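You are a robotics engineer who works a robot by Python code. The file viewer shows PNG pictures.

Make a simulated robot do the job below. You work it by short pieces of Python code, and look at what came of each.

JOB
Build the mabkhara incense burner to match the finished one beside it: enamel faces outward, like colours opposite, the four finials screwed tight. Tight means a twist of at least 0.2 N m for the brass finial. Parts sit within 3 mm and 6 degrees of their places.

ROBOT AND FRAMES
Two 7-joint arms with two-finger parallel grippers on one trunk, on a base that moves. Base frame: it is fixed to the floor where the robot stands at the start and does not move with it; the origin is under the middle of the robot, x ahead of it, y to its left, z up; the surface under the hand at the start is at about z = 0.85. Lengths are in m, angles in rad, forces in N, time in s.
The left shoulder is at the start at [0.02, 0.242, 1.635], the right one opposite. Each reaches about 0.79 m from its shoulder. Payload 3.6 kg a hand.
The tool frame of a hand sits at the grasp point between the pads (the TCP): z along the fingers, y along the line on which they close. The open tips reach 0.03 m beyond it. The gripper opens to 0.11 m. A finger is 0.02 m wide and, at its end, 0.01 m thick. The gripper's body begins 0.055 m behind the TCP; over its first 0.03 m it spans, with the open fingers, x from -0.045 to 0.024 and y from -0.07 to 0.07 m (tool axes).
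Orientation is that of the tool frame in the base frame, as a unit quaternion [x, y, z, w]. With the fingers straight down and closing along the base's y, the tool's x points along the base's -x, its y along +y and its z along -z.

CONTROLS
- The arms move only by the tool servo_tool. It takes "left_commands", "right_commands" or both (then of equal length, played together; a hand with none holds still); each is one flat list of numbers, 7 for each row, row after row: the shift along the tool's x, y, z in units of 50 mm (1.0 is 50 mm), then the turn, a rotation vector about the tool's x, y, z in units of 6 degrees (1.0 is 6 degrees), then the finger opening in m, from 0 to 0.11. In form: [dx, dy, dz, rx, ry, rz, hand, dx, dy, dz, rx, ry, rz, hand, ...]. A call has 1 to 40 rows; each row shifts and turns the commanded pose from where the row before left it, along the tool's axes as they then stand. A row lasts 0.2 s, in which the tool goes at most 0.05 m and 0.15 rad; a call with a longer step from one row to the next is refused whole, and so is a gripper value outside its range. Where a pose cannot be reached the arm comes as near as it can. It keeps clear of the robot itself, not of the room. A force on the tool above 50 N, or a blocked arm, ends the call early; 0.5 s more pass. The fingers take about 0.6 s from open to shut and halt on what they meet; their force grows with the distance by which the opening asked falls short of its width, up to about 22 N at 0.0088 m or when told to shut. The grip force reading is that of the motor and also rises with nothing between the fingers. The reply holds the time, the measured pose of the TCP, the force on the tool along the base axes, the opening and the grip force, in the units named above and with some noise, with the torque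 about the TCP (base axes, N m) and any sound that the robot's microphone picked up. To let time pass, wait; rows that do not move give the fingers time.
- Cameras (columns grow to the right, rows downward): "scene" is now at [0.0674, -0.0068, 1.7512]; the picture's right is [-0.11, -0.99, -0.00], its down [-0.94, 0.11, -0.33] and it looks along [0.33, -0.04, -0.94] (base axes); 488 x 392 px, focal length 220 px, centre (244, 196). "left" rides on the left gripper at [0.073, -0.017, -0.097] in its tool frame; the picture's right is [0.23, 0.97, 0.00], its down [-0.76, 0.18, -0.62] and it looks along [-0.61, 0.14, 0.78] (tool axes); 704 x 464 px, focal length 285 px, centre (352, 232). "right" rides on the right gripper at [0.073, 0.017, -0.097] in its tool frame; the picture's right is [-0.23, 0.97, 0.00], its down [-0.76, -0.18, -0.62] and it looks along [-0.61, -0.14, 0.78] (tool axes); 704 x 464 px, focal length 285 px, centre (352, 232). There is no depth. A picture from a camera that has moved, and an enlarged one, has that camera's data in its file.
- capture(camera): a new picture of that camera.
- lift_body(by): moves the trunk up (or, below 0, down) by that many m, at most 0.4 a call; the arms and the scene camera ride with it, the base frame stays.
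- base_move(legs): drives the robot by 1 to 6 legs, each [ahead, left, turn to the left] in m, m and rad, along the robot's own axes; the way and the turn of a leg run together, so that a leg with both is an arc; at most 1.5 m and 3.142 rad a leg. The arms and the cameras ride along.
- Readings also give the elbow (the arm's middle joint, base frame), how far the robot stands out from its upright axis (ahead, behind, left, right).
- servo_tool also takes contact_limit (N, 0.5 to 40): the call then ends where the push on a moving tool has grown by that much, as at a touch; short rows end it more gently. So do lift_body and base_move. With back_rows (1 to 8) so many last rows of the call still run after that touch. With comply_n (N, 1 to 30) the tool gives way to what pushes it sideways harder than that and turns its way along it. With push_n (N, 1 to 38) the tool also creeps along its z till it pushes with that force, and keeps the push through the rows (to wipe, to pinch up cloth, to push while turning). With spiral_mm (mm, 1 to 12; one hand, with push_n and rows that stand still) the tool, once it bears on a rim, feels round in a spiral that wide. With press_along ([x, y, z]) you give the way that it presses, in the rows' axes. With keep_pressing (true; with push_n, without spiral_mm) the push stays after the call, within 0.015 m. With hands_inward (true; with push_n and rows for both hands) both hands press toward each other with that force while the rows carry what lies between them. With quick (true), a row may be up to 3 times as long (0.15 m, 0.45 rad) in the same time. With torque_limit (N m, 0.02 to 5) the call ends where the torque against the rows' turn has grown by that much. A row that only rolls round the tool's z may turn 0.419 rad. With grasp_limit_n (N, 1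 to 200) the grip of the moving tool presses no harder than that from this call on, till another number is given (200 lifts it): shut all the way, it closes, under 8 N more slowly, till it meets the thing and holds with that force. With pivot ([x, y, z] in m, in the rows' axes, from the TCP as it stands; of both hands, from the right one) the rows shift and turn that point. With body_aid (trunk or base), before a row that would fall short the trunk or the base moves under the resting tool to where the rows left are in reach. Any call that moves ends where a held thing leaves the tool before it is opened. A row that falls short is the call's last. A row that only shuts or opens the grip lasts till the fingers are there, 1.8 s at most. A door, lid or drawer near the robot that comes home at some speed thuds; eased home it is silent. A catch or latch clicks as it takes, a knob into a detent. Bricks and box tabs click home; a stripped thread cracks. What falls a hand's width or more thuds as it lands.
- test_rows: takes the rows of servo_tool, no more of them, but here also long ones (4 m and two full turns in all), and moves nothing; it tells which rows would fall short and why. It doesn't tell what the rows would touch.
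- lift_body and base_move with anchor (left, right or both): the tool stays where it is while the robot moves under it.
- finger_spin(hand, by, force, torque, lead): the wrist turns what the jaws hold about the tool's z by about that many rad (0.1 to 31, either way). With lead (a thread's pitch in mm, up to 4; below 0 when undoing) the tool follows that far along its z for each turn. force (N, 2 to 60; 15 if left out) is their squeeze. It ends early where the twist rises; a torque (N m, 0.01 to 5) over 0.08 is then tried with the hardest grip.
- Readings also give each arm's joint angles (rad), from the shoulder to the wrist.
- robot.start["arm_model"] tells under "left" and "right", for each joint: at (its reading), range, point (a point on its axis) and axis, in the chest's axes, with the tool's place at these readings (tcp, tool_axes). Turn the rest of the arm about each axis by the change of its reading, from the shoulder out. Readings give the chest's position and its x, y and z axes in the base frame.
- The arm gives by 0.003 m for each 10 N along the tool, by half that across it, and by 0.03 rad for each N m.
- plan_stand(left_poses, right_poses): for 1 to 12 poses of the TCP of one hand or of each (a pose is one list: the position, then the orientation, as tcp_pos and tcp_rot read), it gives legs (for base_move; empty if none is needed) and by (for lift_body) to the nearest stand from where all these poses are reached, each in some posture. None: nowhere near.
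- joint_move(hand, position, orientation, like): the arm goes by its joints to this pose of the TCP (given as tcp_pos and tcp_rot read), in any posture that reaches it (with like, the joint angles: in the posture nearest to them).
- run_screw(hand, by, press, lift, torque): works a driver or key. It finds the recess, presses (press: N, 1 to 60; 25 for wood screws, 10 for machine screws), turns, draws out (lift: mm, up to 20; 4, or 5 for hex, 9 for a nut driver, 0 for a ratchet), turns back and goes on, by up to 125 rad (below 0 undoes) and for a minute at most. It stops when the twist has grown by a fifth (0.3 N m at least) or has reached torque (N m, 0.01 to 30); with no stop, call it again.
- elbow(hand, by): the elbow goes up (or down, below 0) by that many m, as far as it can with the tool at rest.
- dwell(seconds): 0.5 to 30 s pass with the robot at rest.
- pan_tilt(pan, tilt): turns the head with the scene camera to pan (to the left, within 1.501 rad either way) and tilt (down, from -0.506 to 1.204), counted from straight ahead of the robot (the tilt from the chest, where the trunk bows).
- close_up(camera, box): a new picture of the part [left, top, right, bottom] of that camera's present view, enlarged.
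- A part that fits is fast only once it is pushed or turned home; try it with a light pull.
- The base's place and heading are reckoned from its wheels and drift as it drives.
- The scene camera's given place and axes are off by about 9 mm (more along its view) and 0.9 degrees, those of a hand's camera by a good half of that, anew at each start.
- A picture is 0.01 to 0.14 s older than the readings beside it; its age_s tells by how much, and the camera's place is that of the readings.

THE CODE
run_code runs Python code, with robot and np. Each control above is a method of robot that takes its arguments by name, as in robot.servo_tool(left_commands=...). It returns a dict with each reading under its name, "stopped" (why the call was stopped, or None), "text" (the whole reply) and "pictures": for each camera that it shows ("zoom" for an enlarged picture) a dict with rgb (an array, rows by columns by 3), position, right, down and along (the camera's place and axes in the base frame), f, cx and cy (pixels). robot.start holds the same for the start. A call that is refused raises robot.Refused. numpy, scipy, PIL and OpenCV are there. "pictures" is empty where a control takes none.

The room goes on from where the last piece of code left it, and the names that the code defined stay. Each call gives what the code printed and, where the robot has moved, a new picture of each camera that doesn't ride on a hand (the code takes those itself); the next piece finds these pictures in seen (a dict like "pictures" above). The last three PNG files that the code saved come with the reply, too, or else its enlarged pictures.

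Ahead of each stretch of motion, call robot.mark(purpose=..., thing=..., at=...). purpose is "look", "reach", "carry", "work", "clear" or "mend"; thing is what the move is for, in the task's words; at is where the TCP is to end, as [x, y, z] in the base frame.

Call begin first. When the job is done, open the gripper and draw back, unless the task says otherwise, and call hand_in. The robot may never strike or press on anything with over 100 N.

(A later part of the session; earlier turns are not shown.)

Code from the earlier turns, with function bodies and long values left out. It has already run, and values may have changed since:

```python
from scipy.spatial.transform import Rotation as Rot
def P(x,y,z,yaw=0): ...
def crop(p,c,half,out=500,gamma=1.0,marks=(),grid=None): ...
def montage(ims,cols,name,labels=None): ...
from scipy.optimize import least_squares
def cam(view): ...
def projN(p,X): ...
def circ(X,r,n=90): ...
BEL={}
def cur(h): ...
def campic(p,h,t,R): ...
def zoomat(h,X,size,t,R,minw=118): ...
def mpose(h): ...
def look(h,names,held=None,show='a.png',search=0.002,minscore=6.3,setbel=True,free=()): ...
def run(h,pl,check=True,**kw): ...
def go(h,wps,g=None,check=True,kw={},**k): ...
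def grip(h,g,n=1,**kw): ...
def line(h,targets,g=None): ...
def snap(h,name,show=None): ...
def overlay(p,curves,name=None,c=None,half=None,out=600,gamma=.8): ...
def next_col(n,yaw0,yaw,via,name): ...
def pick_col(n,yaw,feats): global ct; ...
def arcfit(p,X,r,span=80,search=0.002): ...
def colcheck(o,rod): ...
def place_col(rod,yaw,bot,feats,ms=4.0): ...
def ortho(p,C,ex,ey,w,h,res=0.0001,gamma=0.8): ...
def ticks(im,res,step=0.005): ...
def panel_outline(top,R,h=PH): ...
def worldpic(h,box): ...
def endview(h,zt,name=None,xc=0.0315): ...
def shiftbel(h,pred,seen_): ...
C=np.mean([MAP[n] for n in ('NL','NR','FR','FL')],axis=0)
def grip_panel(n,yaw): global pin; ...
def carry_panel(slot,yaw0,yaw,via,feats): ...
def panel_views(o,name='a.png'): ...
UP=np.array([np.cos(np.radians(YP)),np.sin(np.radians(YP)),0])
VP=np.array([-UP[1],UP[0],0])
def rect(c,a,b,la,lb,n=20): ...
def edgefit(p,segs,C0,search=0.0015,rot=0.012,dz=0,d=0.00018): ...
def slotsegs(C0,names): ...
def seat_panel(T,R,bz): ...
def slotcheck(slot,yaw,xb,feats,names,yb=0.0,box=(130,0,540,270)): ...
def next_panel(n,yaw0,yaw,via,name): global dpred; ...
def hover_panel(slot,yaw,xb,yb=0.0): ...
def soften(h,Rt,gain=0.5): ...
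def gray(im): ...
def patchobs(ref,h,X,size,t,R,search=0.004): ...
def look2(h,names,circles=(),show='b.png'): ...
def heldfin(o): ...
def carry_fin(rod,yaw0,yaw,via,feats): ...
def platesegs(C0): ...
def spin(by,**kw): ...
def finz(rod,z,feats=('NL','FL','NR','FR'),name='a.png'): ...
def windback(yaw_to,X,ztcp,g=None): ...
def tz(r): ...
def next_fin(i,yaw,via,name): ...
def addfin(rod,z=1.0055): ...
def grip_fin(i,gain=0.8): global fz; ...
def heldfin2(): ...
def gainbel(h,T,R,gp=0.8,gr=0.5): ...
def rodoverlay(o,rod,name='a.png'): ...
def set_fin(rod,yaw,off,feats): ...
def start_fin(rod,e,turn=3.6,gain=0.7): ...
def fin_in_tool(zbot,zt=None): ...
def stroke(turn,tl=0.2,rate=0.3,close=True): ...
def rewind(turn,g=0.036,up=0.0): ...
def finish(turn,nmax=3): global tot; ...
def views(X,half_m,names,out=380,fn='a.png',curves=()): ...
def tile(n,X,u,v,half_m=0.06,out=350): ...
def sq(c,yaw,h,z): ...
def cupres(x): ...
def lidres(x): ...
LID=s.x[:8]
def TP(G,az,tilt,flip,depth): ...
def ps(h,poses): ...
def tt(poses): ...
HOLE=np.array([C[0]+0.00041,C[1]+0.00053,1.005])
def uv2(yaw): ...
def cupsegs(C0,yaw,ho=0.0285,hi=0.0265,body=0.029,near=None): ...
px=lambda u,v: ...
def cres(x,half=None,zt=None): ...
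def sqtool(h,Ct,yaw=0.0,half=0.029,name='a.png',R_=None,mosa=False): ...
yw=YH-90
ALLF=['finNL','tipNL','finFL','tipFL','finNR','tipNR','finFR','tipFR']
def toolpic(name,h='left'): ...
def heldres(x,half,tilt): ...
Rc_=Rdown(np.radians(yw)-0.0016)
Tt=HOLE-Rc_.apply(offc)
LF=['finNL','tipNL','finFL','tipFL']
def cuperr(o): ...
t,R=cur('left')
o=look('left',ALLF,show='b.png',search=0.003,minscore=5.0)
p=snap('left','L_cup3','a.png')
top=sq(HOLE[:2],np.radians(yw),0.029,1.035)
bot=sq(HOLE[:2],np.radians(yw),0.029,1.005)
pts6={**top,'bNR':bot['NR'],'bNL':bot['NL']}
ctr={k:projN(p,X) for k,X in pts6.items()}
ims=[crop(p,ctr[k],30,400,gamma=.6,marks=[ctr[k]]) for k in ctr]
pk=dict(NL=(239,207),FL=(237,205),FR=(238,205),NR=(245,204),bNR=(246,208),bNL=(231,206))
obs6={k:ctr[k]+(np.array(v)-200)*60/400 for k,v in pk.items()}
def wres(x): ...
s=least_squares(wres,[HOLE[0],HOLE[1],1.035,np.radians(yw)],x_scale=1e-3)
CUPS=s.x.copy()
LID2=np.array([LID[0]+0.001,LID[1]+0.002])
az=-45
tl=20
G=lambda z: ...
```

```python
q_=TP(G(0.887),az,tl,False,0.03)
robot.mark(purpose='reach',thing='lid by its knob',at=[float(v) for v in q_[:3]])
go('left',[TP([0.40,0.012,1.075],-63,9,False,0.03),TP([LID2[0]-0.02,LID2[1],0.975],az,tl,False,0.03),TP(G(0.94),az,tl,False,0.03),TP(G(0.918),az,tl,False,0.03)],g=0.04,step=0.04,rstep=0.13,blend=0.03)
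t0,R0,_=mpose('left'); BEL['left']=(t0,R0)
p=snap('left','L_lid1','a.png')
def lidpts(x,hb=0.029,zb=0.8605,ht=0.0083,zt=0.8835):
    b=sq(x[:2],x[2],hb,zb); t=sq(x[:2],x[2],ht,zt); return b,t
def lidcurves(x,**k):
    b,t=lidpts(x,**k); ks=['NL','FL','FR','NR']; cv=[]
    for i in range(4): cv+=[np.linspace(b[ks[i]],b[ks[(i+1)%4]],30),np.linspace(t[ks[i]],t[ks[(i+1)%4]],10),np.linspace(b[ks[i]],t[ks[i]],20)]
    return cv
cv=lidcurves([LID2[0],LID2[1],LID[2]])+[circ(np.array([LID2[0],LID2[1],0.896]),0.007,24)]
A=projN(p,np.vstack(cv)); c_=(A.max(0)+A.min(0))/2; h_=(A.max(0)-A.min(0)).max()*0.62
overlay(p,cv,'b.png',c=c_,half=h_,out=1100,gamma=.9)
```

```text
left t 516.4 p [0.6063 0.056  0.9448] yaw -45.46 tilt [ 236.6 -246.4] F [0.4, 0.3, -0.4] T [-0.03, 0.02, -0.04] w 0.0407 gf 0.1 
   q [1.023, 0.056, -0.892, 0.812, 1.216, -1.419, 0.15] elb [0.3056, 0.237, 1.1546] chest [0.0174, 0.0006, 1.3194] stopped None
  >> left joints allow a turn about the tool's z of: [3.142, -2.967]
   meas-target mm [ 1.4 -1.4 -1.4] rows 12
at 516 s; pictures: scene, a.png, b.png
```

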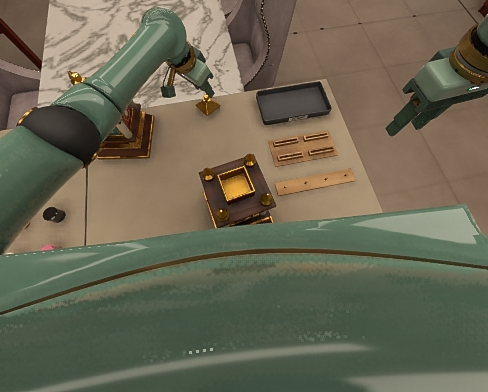

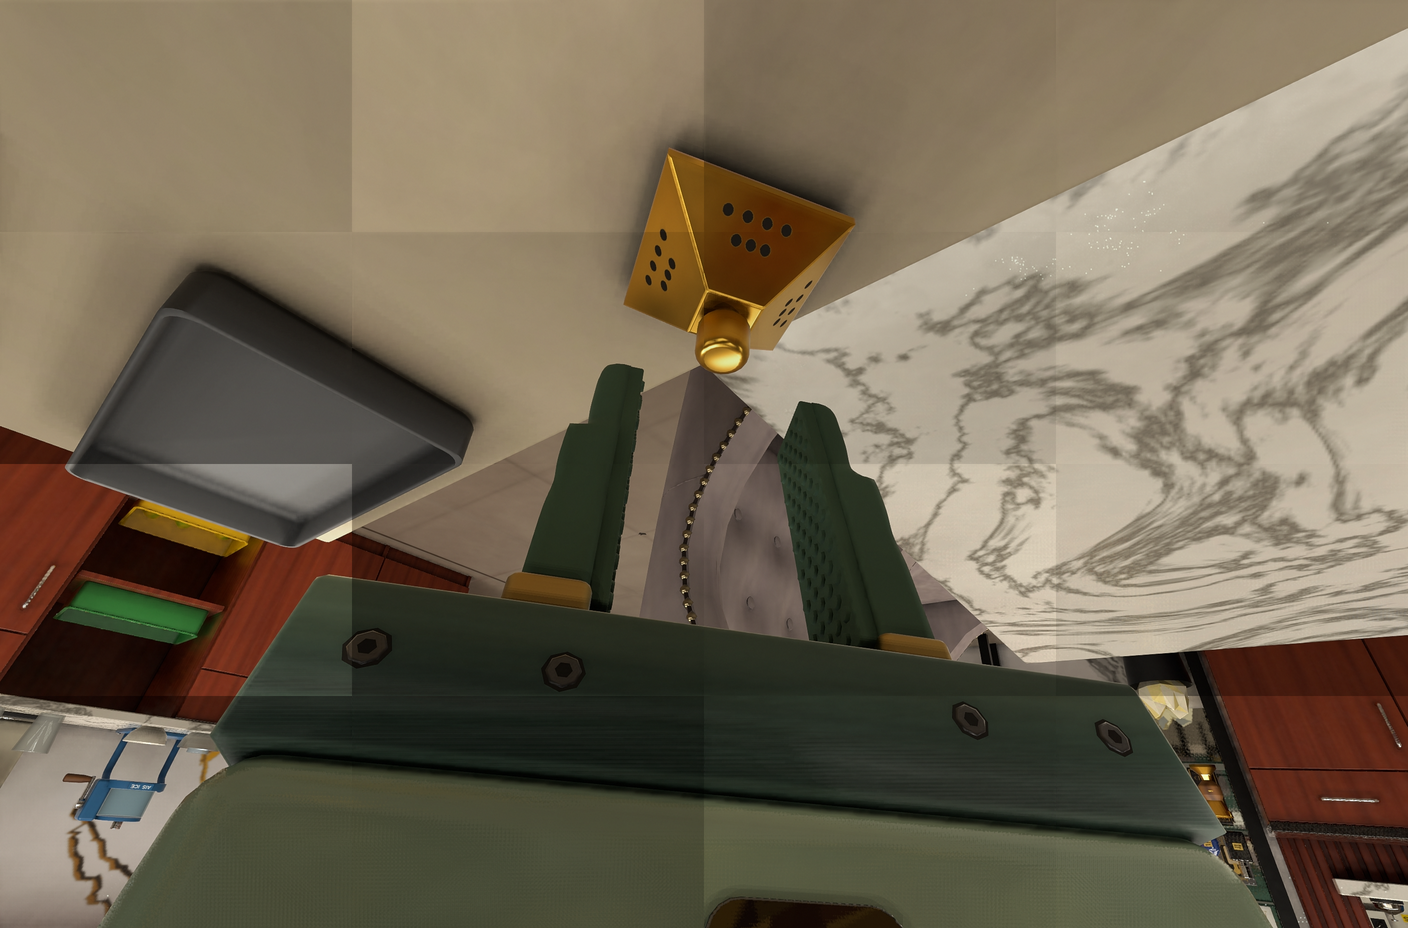

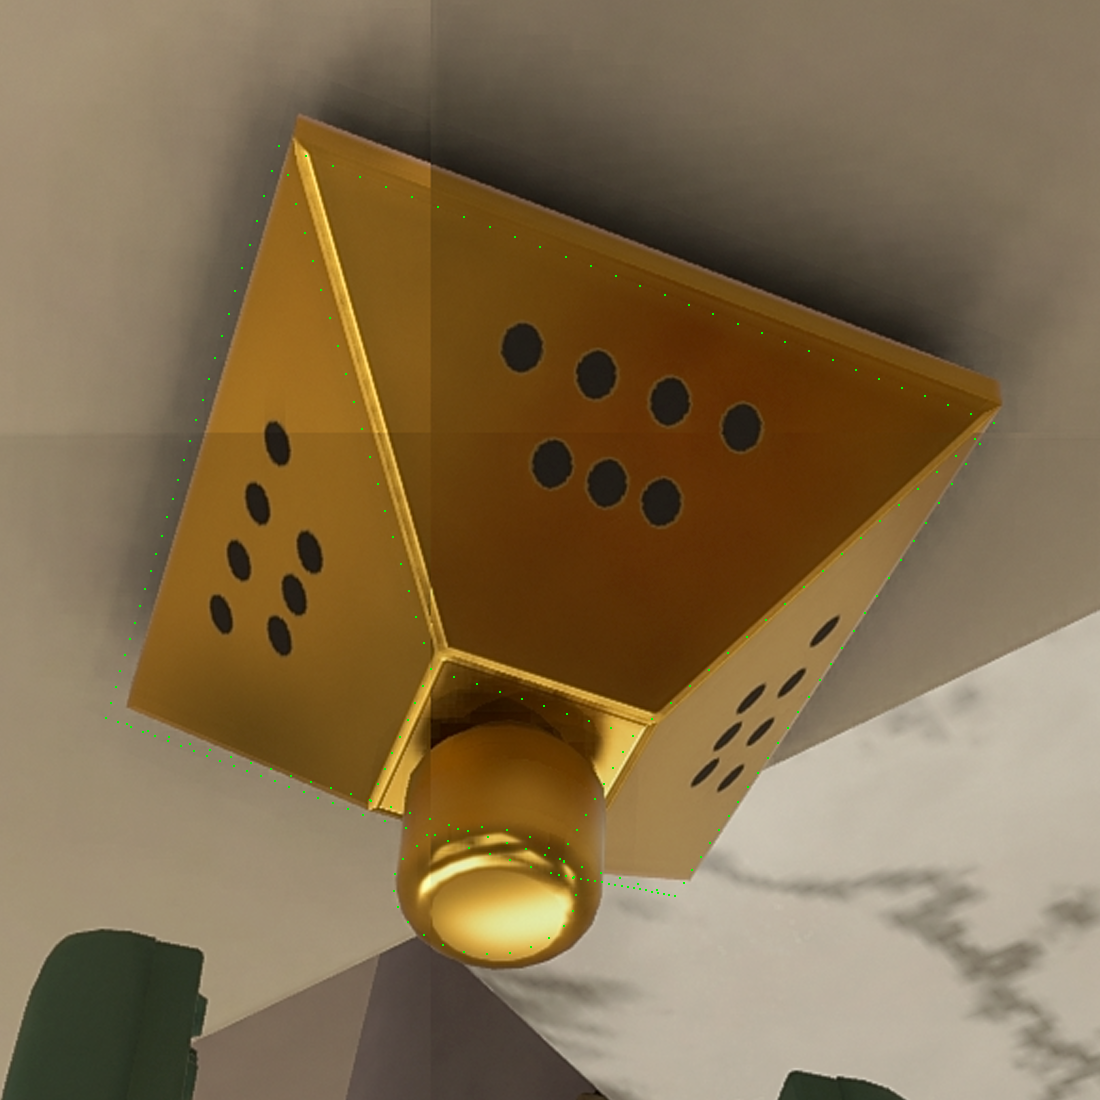

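```python
px=lambda u,v:c_-h_+np.array([u,v])*2*h_/1100
lob=dict(NL=px(293,139),FL=px(1002,402),FR=px(690,879),NR=px(127,706),bNL=px(299,114),bFL=px(998,381),tNL=px(441,651),tFL=px(657,718),tNR=px(371,809))
def lmodel(k,hb,fl,ht,dz):
    if k[0]=='b': return sq([0,0],0,hb,-fl)[k[1:]]
    if k[0]=='t': return sq([0,0],0,ht,dz)[k[1:]]
    return sq([0,0],0,hb,0)[k]
def lres(x,hb):
    Q=Rot.from_euler('z',x[3]); return np.concatenate([projN(p,Q.apply(lmodel(k,hb,*x[4:7]))+x[:3])-uv for k,uv in lob.items()])
for hb in (0.028,0.0285,0.029):
    s=least_squares(lres,[LID2[0],LID2[1],0.8605,LID[2],0.003,0.0083,0.023],args=(hb,),x_scale=1e-3); print(hb,np.round(s.x*1000,2),np.degrees(s.x[3]),np.abs(s.fun).max().round(2))
L1=s.x.copy()
ims=[]
cv=[circ(np.array([L1[0],L1[1],L1[2]+L1[6]+d]),r,36) for d,r in ((0.003,0.007),(0.012,0.007),(0.0145,0.005))]
ims.append(overlay(p,cv,out=600,gamma=.9))
for n in ('R8','L7'):
    pp=cam(n); uv=projN(pp,np.array([LID[0],LID[1],0.89])); ims.append(crop(pp,uv,0.017*pp['f']/((np.array([LID[0],LID[1],0.89])-pp['position'])@pp['along']),600,gamma=.8))
montage(ims,3,'a.png')
```

```text
0.028 [609.94  53.04 862.7  669.44   2.88   8.64  22.99] 38.35582982681316 0.98
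0.0285 [611.7   51.84 860.07 669.44   2.93   8.8   23.4 ] 38.355829850684806 0.98
0.029 [613.46  50.64 857.44 669.44   2.98   8.95  23.81] 38.35582981530487 0.98
at 516 s; pictures: a.png
```

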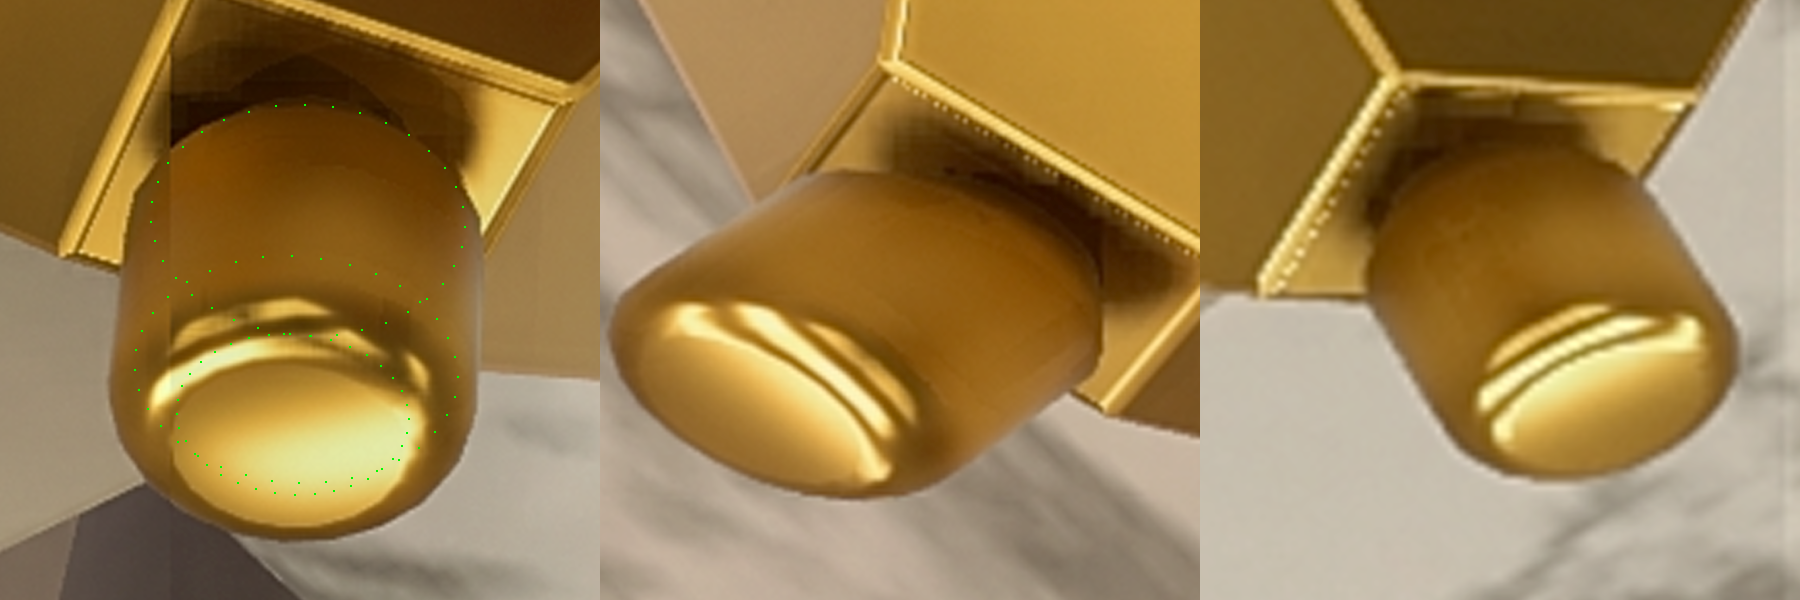

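```python
fw=np.array([np.cos(np.radians(az)),np.sin(np.radians(az)),0])
Gk=np.array([L1[0],L1[1],0.887])+0.002*fw
soften('left',Rot.from_quat(TP(Gk,az,tl,False,0.03)[3:]))
go('left',[TP(Gk,az,tl,False,0.03)],step=0.015)
t1,R1,_=mpose('left'); BEL['left']=(t1,R1)
p=snap('left','L_lid2','a.png')
def lidcrops(p,pose,keys=('NL','FL','FR','NR','bNL','bFL','tNL','tFL'),fn='b.png',half=40):
    X0,Q=pose; ctr={k:projN(p,Q.apply(lmodel(k,0.029,0.003,0.00895,0.0238))+X0) for k in keys}
    montage([crop(p,ctr[k],half,350,gamma=.7,marks=[ctr[k]]) for k in ctr],4,fn,list(ctr)); return ctr
ctr=lidcrops(p,(L1[:3],Rot.from_euler('z',L1[3])))
print('tip centre',t1+R1.apply([0,0,0.03]),Gk)
```

```text
left t 517.3 p [0.6055 0.0549 0.9143] yaw -45.28 tilt [ 242.8 -246.2] F [-0.2, 1.4, 0.0] T [0.01, 0.02, -0.04] w 0.0407 gf 0.0 
   q [1.012, 0.01, -0.899, 0.679, 1.178, -1.299, 0.051] elb [0.3054, 0.2221, 1.1546] chest [0.0174, 0.0005, 1.3194] stopped None
  >> left joints allow a turn about the tool's z of: [2.967, -3.142]
   meas-target mm [-2.1 -1.6 -0.9] rows 3
tip centre [0.6137 0.0473 0.8868] [0.6149 0.0492 0.887 ]
at 517 s; pictures: scene, a.png, b.png
```

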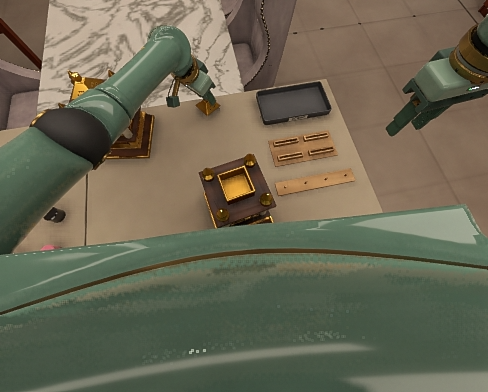

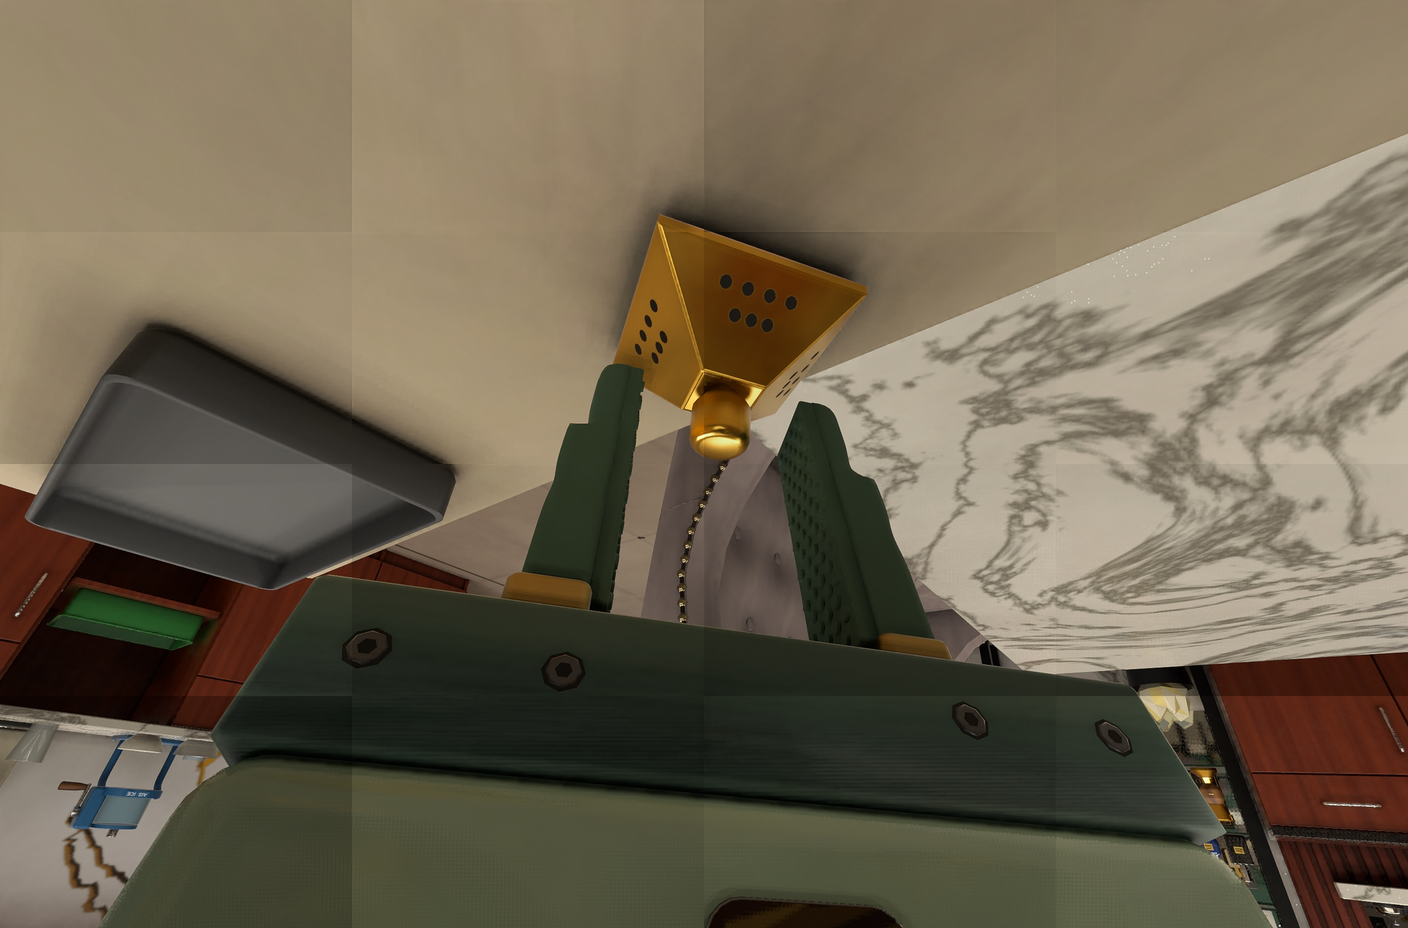

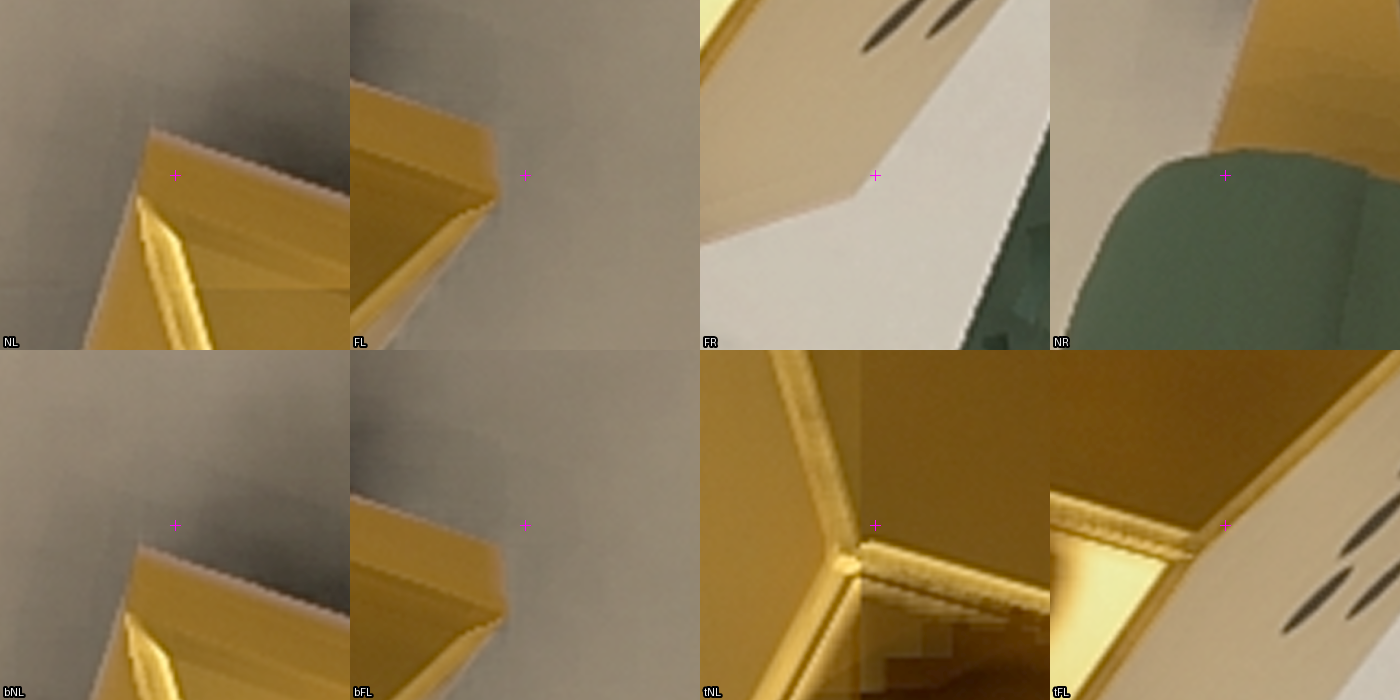

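```python
def lidfit(p,ctr,pk,pose,free=False,half=40):
    ob={k:ctr[k]+(np.array(v)%350-175)*2*half/350 for k,v in pk.items()}; X0,Q0=pose
    def f(x):
        Q=Rot.from_rotvec([x[4]*free,x[5]*free,x[3]])*Q0
        return np.concatenate([projN(p,Q.apply(lmodel(k,0.029,0.003,0.00895,0.0238))+X0+x[:3])-uv for k,uv in ob.items()])
    s=least_squares(f,np.zeros(6),x_scale=1e-3); x=s.x; print('d mm/mrad',np.round(x*1000,2),'res',np.abs(s.fun).max().round(2))
    return X0+x[:3],Rot.from_rotvec([x[4]*free,x[5]*free,x[3]])*Q0
pk=dict(NL=(137,197),FL=(499,195),FR=(857,195),bNL=(139,545),bFL=(499,545),tNL=(853,563),tFL=(1197,552))
pose1=(L1[:3],Rot.from_euler('z',L1[3]))
X2,Q2=lidfit(p,ctr,pk,pose1); lidfit(p,ctr,pk,pose1,True)
tipc=t1+R1.apply([0,0,0.03]); d=X2+[0,0,0.0238]-tipc; sd=np.array([-fw[1],fw[0],0])
print('top square rel tip centre: fwd %.1f side %.1f z %.1f mm'%(d@fw*1000,d@sd*1000,d[2]*1000))
assert abs(d@sd)<0.004 and -0.007<d[2]<-0.0035 and -0.005<d@fw<0.001
tt_=t1+sd*(d@sd)*0.6
run('left',[(tt_,R1,0.03),(tt_,R1,0.0)],False)
t2,R2,_=mpose('left'); BEL['left']=(t2,R2)
p=snap('left','L_lid3','a.png'); ctr=lidcrops(p,(X2,Q2))
```

```text
d mm/mrad [-0.51 -0.61  1.23  2.4   0.    0.  ] res 2.26
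d mm/mrad [-0.7  -0.58  1.42 -0.93 -4.36  4.52] res 1.63
top square rel tip centre: fwd -2.5 side 1.4 z -4.3 mm
left t 518.3 p [0.606  0.0553 0.9147] yaw -45.01 tilt [ 242.3 -243.2] F [-1.2, 1.0, 0.4] T [-0.05, -0.01, -0.03] w 0.0147 gf 22.1 
   q [1.012, 0.012, -0.899, 0.682, 1.178, -1.302, 0.054] elb [0.3054, 0.2221, 1.1546] chest [0.0173, 0.0005, 1.3194] stopped None
  >> left joints allow a turn about the tool's z of: [2.967, -3.142]
   meas-target mm [-1.   0.  -0.2] rows 2
at 518 s; pictures: scene, a.png, b.png
```

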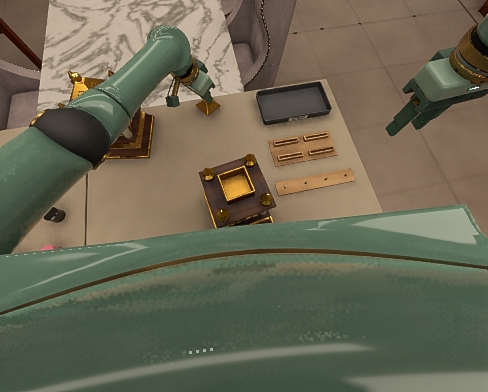

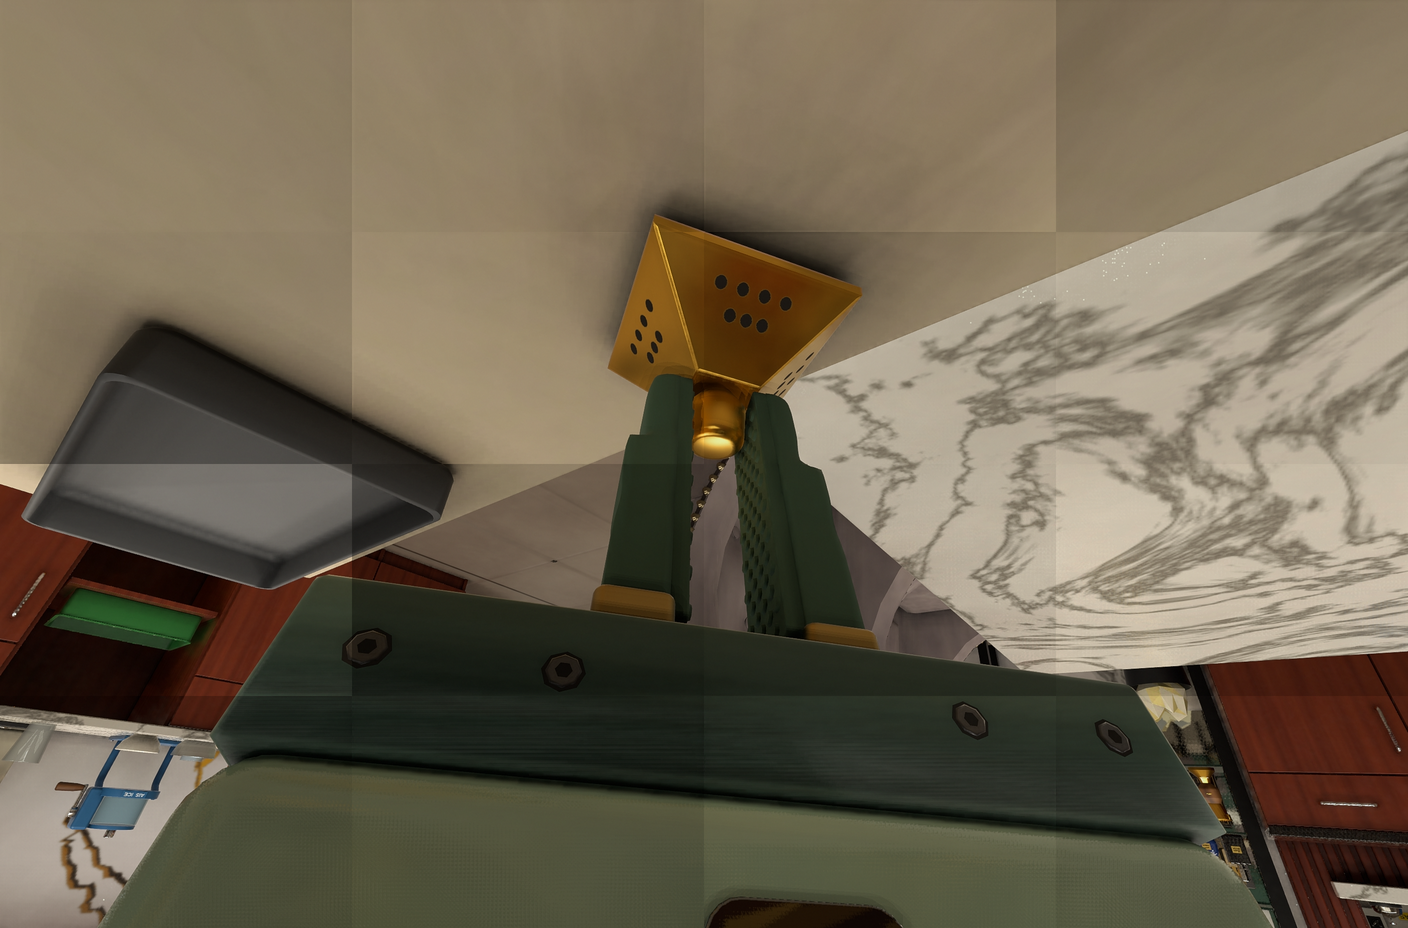

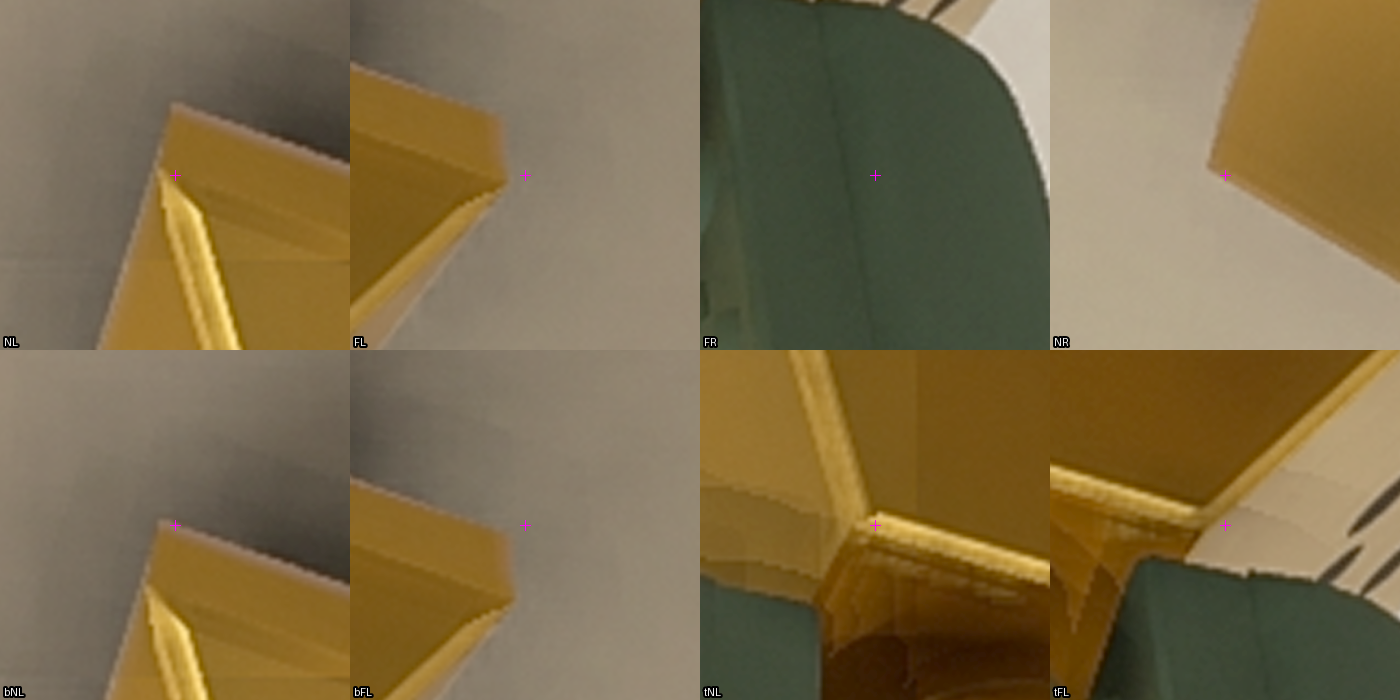

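```python
pk=dict(NL=(158,168),FL=(509,183),NR=(1208,165),bNL=(160,520),bFL=(510,537),tNL=(865,526),tFL=(1207,516))
X3,Q3=lidfit(p,ctr,pk,(X2,Q2)); lidfit(p,ctr,pk,(X2,Q2),True)
Xin=R2.inv().apply(X3-t2); Qin=R2.inv()*Q3; print('lid in tool',Xin*1000, 'flange z on table',X3[2])
def handfor(X,yawdeg):
    R=Rot.from_euler('z',np.radians(yawdeg))*Qin.inv(); return np.array(X)-R.apply(Xin),R
def HP(X,y): t,R=handfor(X,y); return list(t)+list(R.as_quat())
yl=np.degrees(Q3.as_rotvec()[2]); YL=np.degrees(CUPS[3])+90; print(yl,YL)
LT=np.array([CUPS[0],CUPS[1],CUPS[2]+0.003])
robot.mark(purpose='carry',thing='lid onto the cup',at=[float(v) for v in handfor(LT,YL)[0]])
go('left',[HP(X3+[0,0,0.05],yl),HP([0.42,0.015,1.075],(yl+YL)/2),HP([0.31,-0.004,1.092],YL+2),HP(LT+[0,0,0.045],YL),HP(LT+[0,0,0.028],YL)],step=0.04,rstep=0.13,blend=0.02)
o=look('left',ALLF,show='c.png',search=0.003,minscore=5.0)
p=snap('left','L_lid4','a.png'); pose=(o['t']+o['R'].apply(Xin),o['R']*Qin); ctr=lidcrops(p,pose); print(pose[0]-LT,pose[1].as_rotvec())
```

```text
d mm/mrad [-0.3  -0.48 -0.04 -6.93  0.    0.  ] res 2.0
d mm/mrad [-0.3  -0.46 -0.08 -6.25  2.4   1.13] res 2.1
lid in tool [11.3999  0.1988 56.2399] flange z on table 0.8586240084456193
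38.09591816512004 14.514101745724133
left t 521.5 p [ 0.2573 -0.0024  1.1266] yaw -68.46 tilt [ 127.  -317.6] F [0.1, 0.8, -0.9] T [-0.05, 0.0, 0.01] w 0.0147 gf 21.9 
   q [1.145, 0.307, -1.251, 2.417, 1.883, -2.19, 1.485] elb [0.3142, 0.3099, 1.1873] chest [0.019, 0.0015, 1.3199] stopped None
  >> left joints allow a turn about the tool's z of: [4.363, -0.175]
   meas-target mm [-0.4  0.1  4. ] rows 14
loc [ 0.2573 -0.0022  1.1247] yaw -68.28 tilt [ 128.0518 -317.9395] | vs meas mm [-0.1908  0.0619 -0.3122] mrad [-0.7327 -0.3174  3.838 ]
    res px {'tipNL': [-0.1, -0.2], 'finFL': [-0.0, 0.0], 'tipFL': [-0.1, -0.0], 'finNR': [0.1, 0.2], 'tipNR': [0.2, 0.0]}
[-0.0003  0.0004  0.0301] [ 0.002  -0.001   0.2611]
at 522 s; pictures: scene, c.png, a.png, b.png
```

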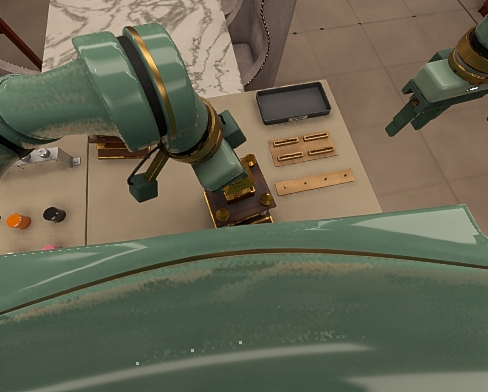

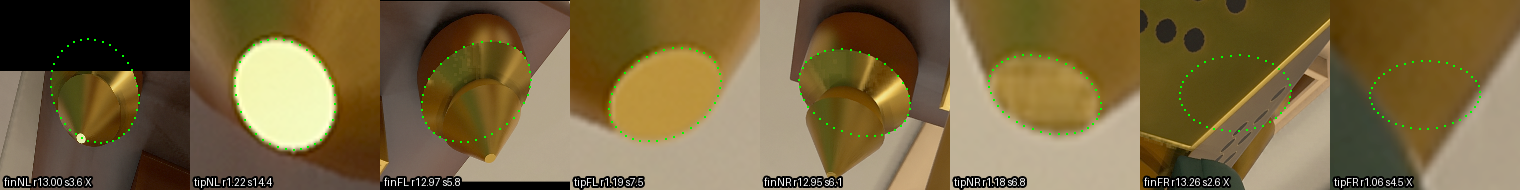

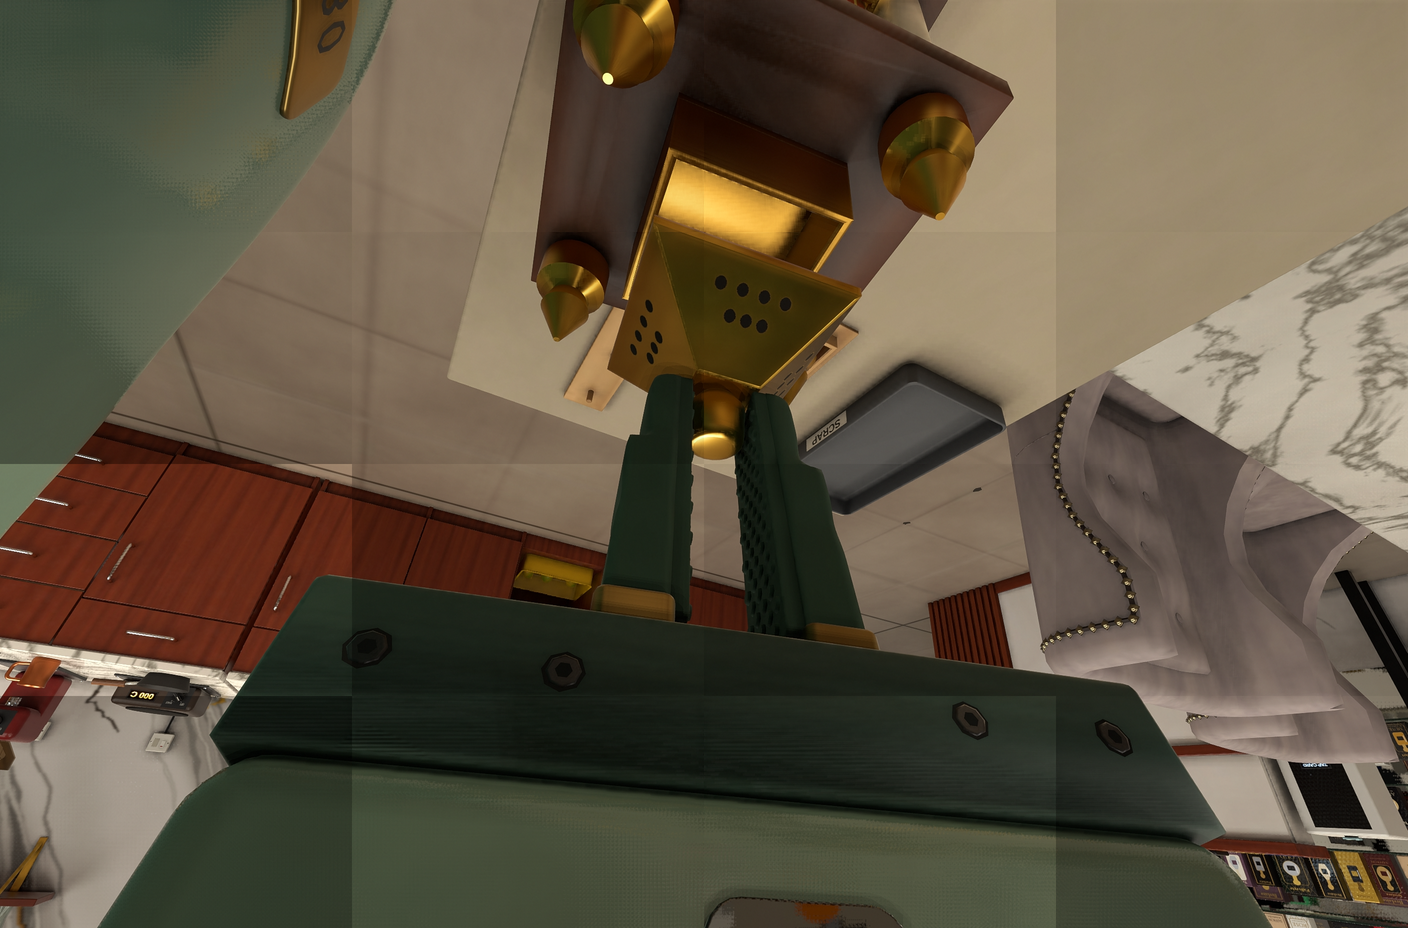

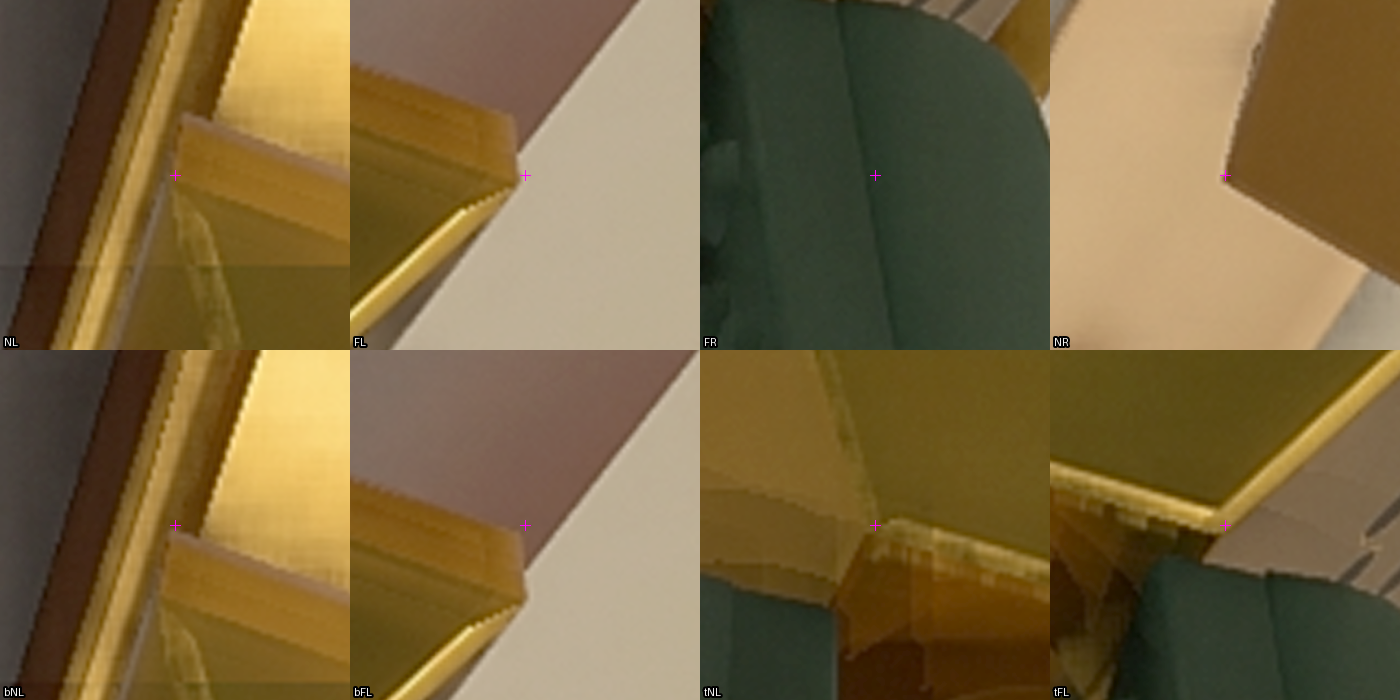

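```python
LT2=LT+np.array([-0.0002,-0.0001,0]); Tl,Rl=handfor(LT2,YL)
gainbel('left',Tl,Rl,0.8,0.5)
run('left',line('left',[(Tl+[0,0,dz],Rl) for dz in (0.017,0.009)]))
LF2=['tipNL','finFL','tipFL','finNR','tipNR']
def liderr(o):
    X=o['t']+o['R'].apply(Xin); Q=o['R']*Qin; print('lid - seat mm',(X-LT2)*1000,'rot mrad',(o['R']*Rl.inv()).as_rotvec()*1000); return X,Q
o=look('left',LF2,show='b.png',search=0.003,minscore=5.0); X,Q=liderr(o)
pz=campic(zoomat('left',LT,0.05,o['t'],o['R']),'left',o['t'],o['R'])
overlay(pz,[np.linspace(a,b,30) for a,b in rect(LT-[0,0,0.003],*uv2(np.radians(YL)),0.029,0.029)+rect(X,*uv2(Q.as_rotvec()[2]),0.029,0.029)],'a.png',out=900,gamma=.6)
```

```text
left t 522.4 p [ 0.2578 -0.0037  1.1027] yaw -68.46 tilt [ 127.  -317.6] F [-0.2, 0.0, -0.5] T [0.04, 0.02, 0.01] w 0.0147 gf 21.6 
   q [1.07, 0.319, -1.274, 2.405, 1.792, -2.18, 1.429] elb [0.3004, 0.3127, 1.1688] chest [0.0188, 0.0014, 1.3199] stopped None
  >> left joints allow a turn about the tool's z of: [4.363, -0.175]
   meas-target mm [ 0.3 -1.1 -0.9] rows 2
loc [ 0.2582 -0.0026  1.1025] yaw -68.29 tilt [ 128.363  -317.3552] | vs meas mm [-0.4252  0.2739 -0.5279] mrad [-0.5517  0.5191  3.5188]
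    vs belief mm [ 0.7258  0.0106 -1.052 ] mrad [ 2.7812 -1.0637  7.6275]
    res px {'tipNL': [0.0, -0.1], 'finFL': [-0.0, -0.1], 'tipFL': [-0.1, 0.0], 'finNR': [-0.1, 0.1], 'tipNR': [0.2, 0.0]}
lid - seat mm [0.8465 0.1942 7.9296] rot mrad [ 2.7812 -1.0637  7.6275]
at 522 s; pictures: scene, b.png, a.png
```

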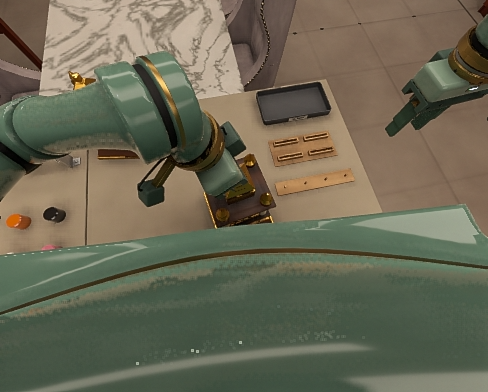

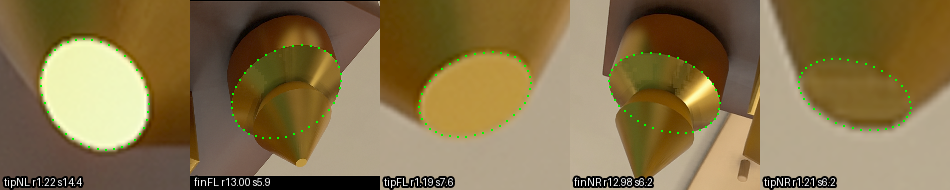

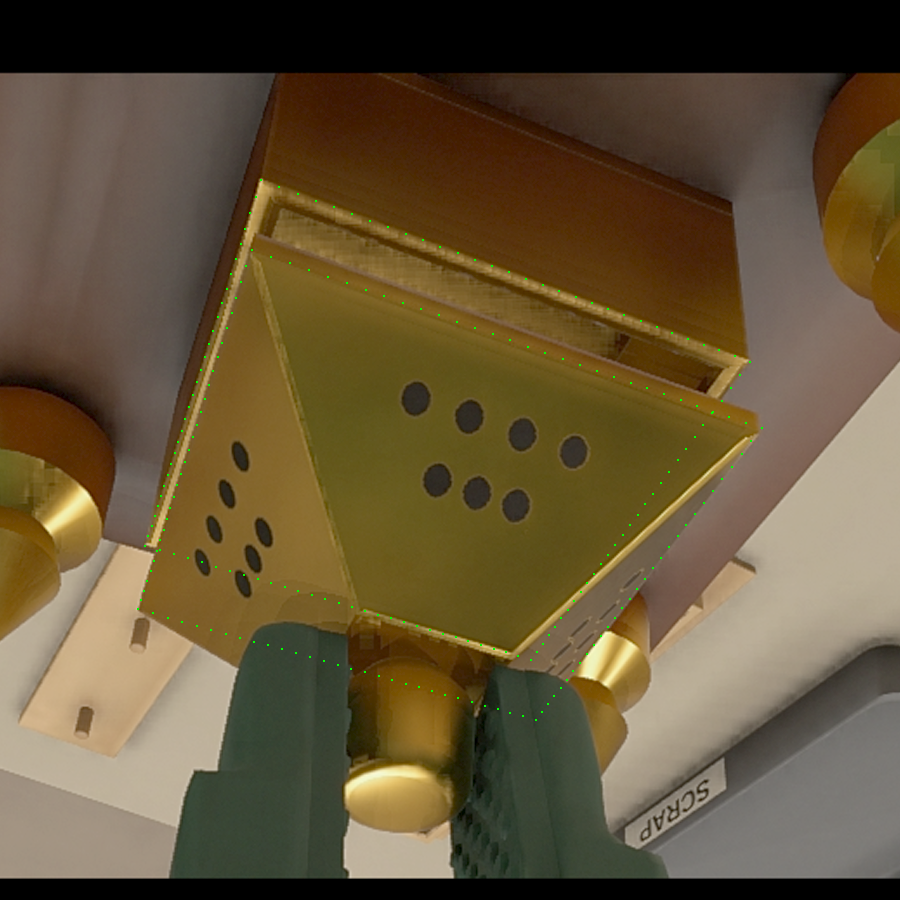

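```python
gainbel('left',Tl,Rl,0.7,0.7)
run('left',line('left',[(Tl+[0,0,dz],Rl) for dz in (0.0062,0.0045,0.003,0.0015,0.0002,-0.001)]),contact_limit=3)
o=look('left',LF2,show='b.png',search=0.003,minscore=5.0); X,Q=liderr(o)
pz=campic(zoomat('left',LT,0.05,o['t'],o['R']),'left',o['t'],o['R'])
overlay(pz,[np.linspace(a,b,30) for a,b in rect(LT,*uv2(np.radians(YL)),0.029,0.029)],'a.png',out=900,gamma=.6)
```

```text
left t 523.8 p [ 0.2576 -0.0036  1.0949] yaw -68.83 tilt [ 123.2 -325.4] F [0.5, -0.5, 0.6] T [0.01, 0.03, 0.01] w 0.0147 gf 21.7 
   q [1.03, 0.328, -1.274, 2.4, 1.751, -2.166, 1.386] elb [0.294, 0.3156, 1.1574] chest [0.0188, 0.0014, 1.32] stopped None
  >> left joints allow a turn about the tool's z of: [4.363, -0.175]
   meas-target mm [ 0.1 -1.   1.3] rows 6
loc [ 0.258  -0.0029  1.0946] yaw -68.79 tilt [ 123.395 -325.849] | vs meas mm [ 0.4154  0.355  -0.0171] mrad [-0.3849  0.0226  2.5038]
    vs belief mm [ 0.5369 -0.3327  1.0425] mrad [-5.0868  1.2364 -1.1593]
    res px {'tipNL': [0.0, -0.0], 'finFL': [0.0, -0.1], 'tipFL': [-0.1, 0.1], 'finNR': [-0.0, 0.1], 'tipNR': [0.1, 0.0]}
lid - seat mm [ 0.4574 -0.625   0.0799] rot mrad [-5.0868  1.2364 -1.1593]
at 524 s; pictures: scene, b.png, a.png
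```

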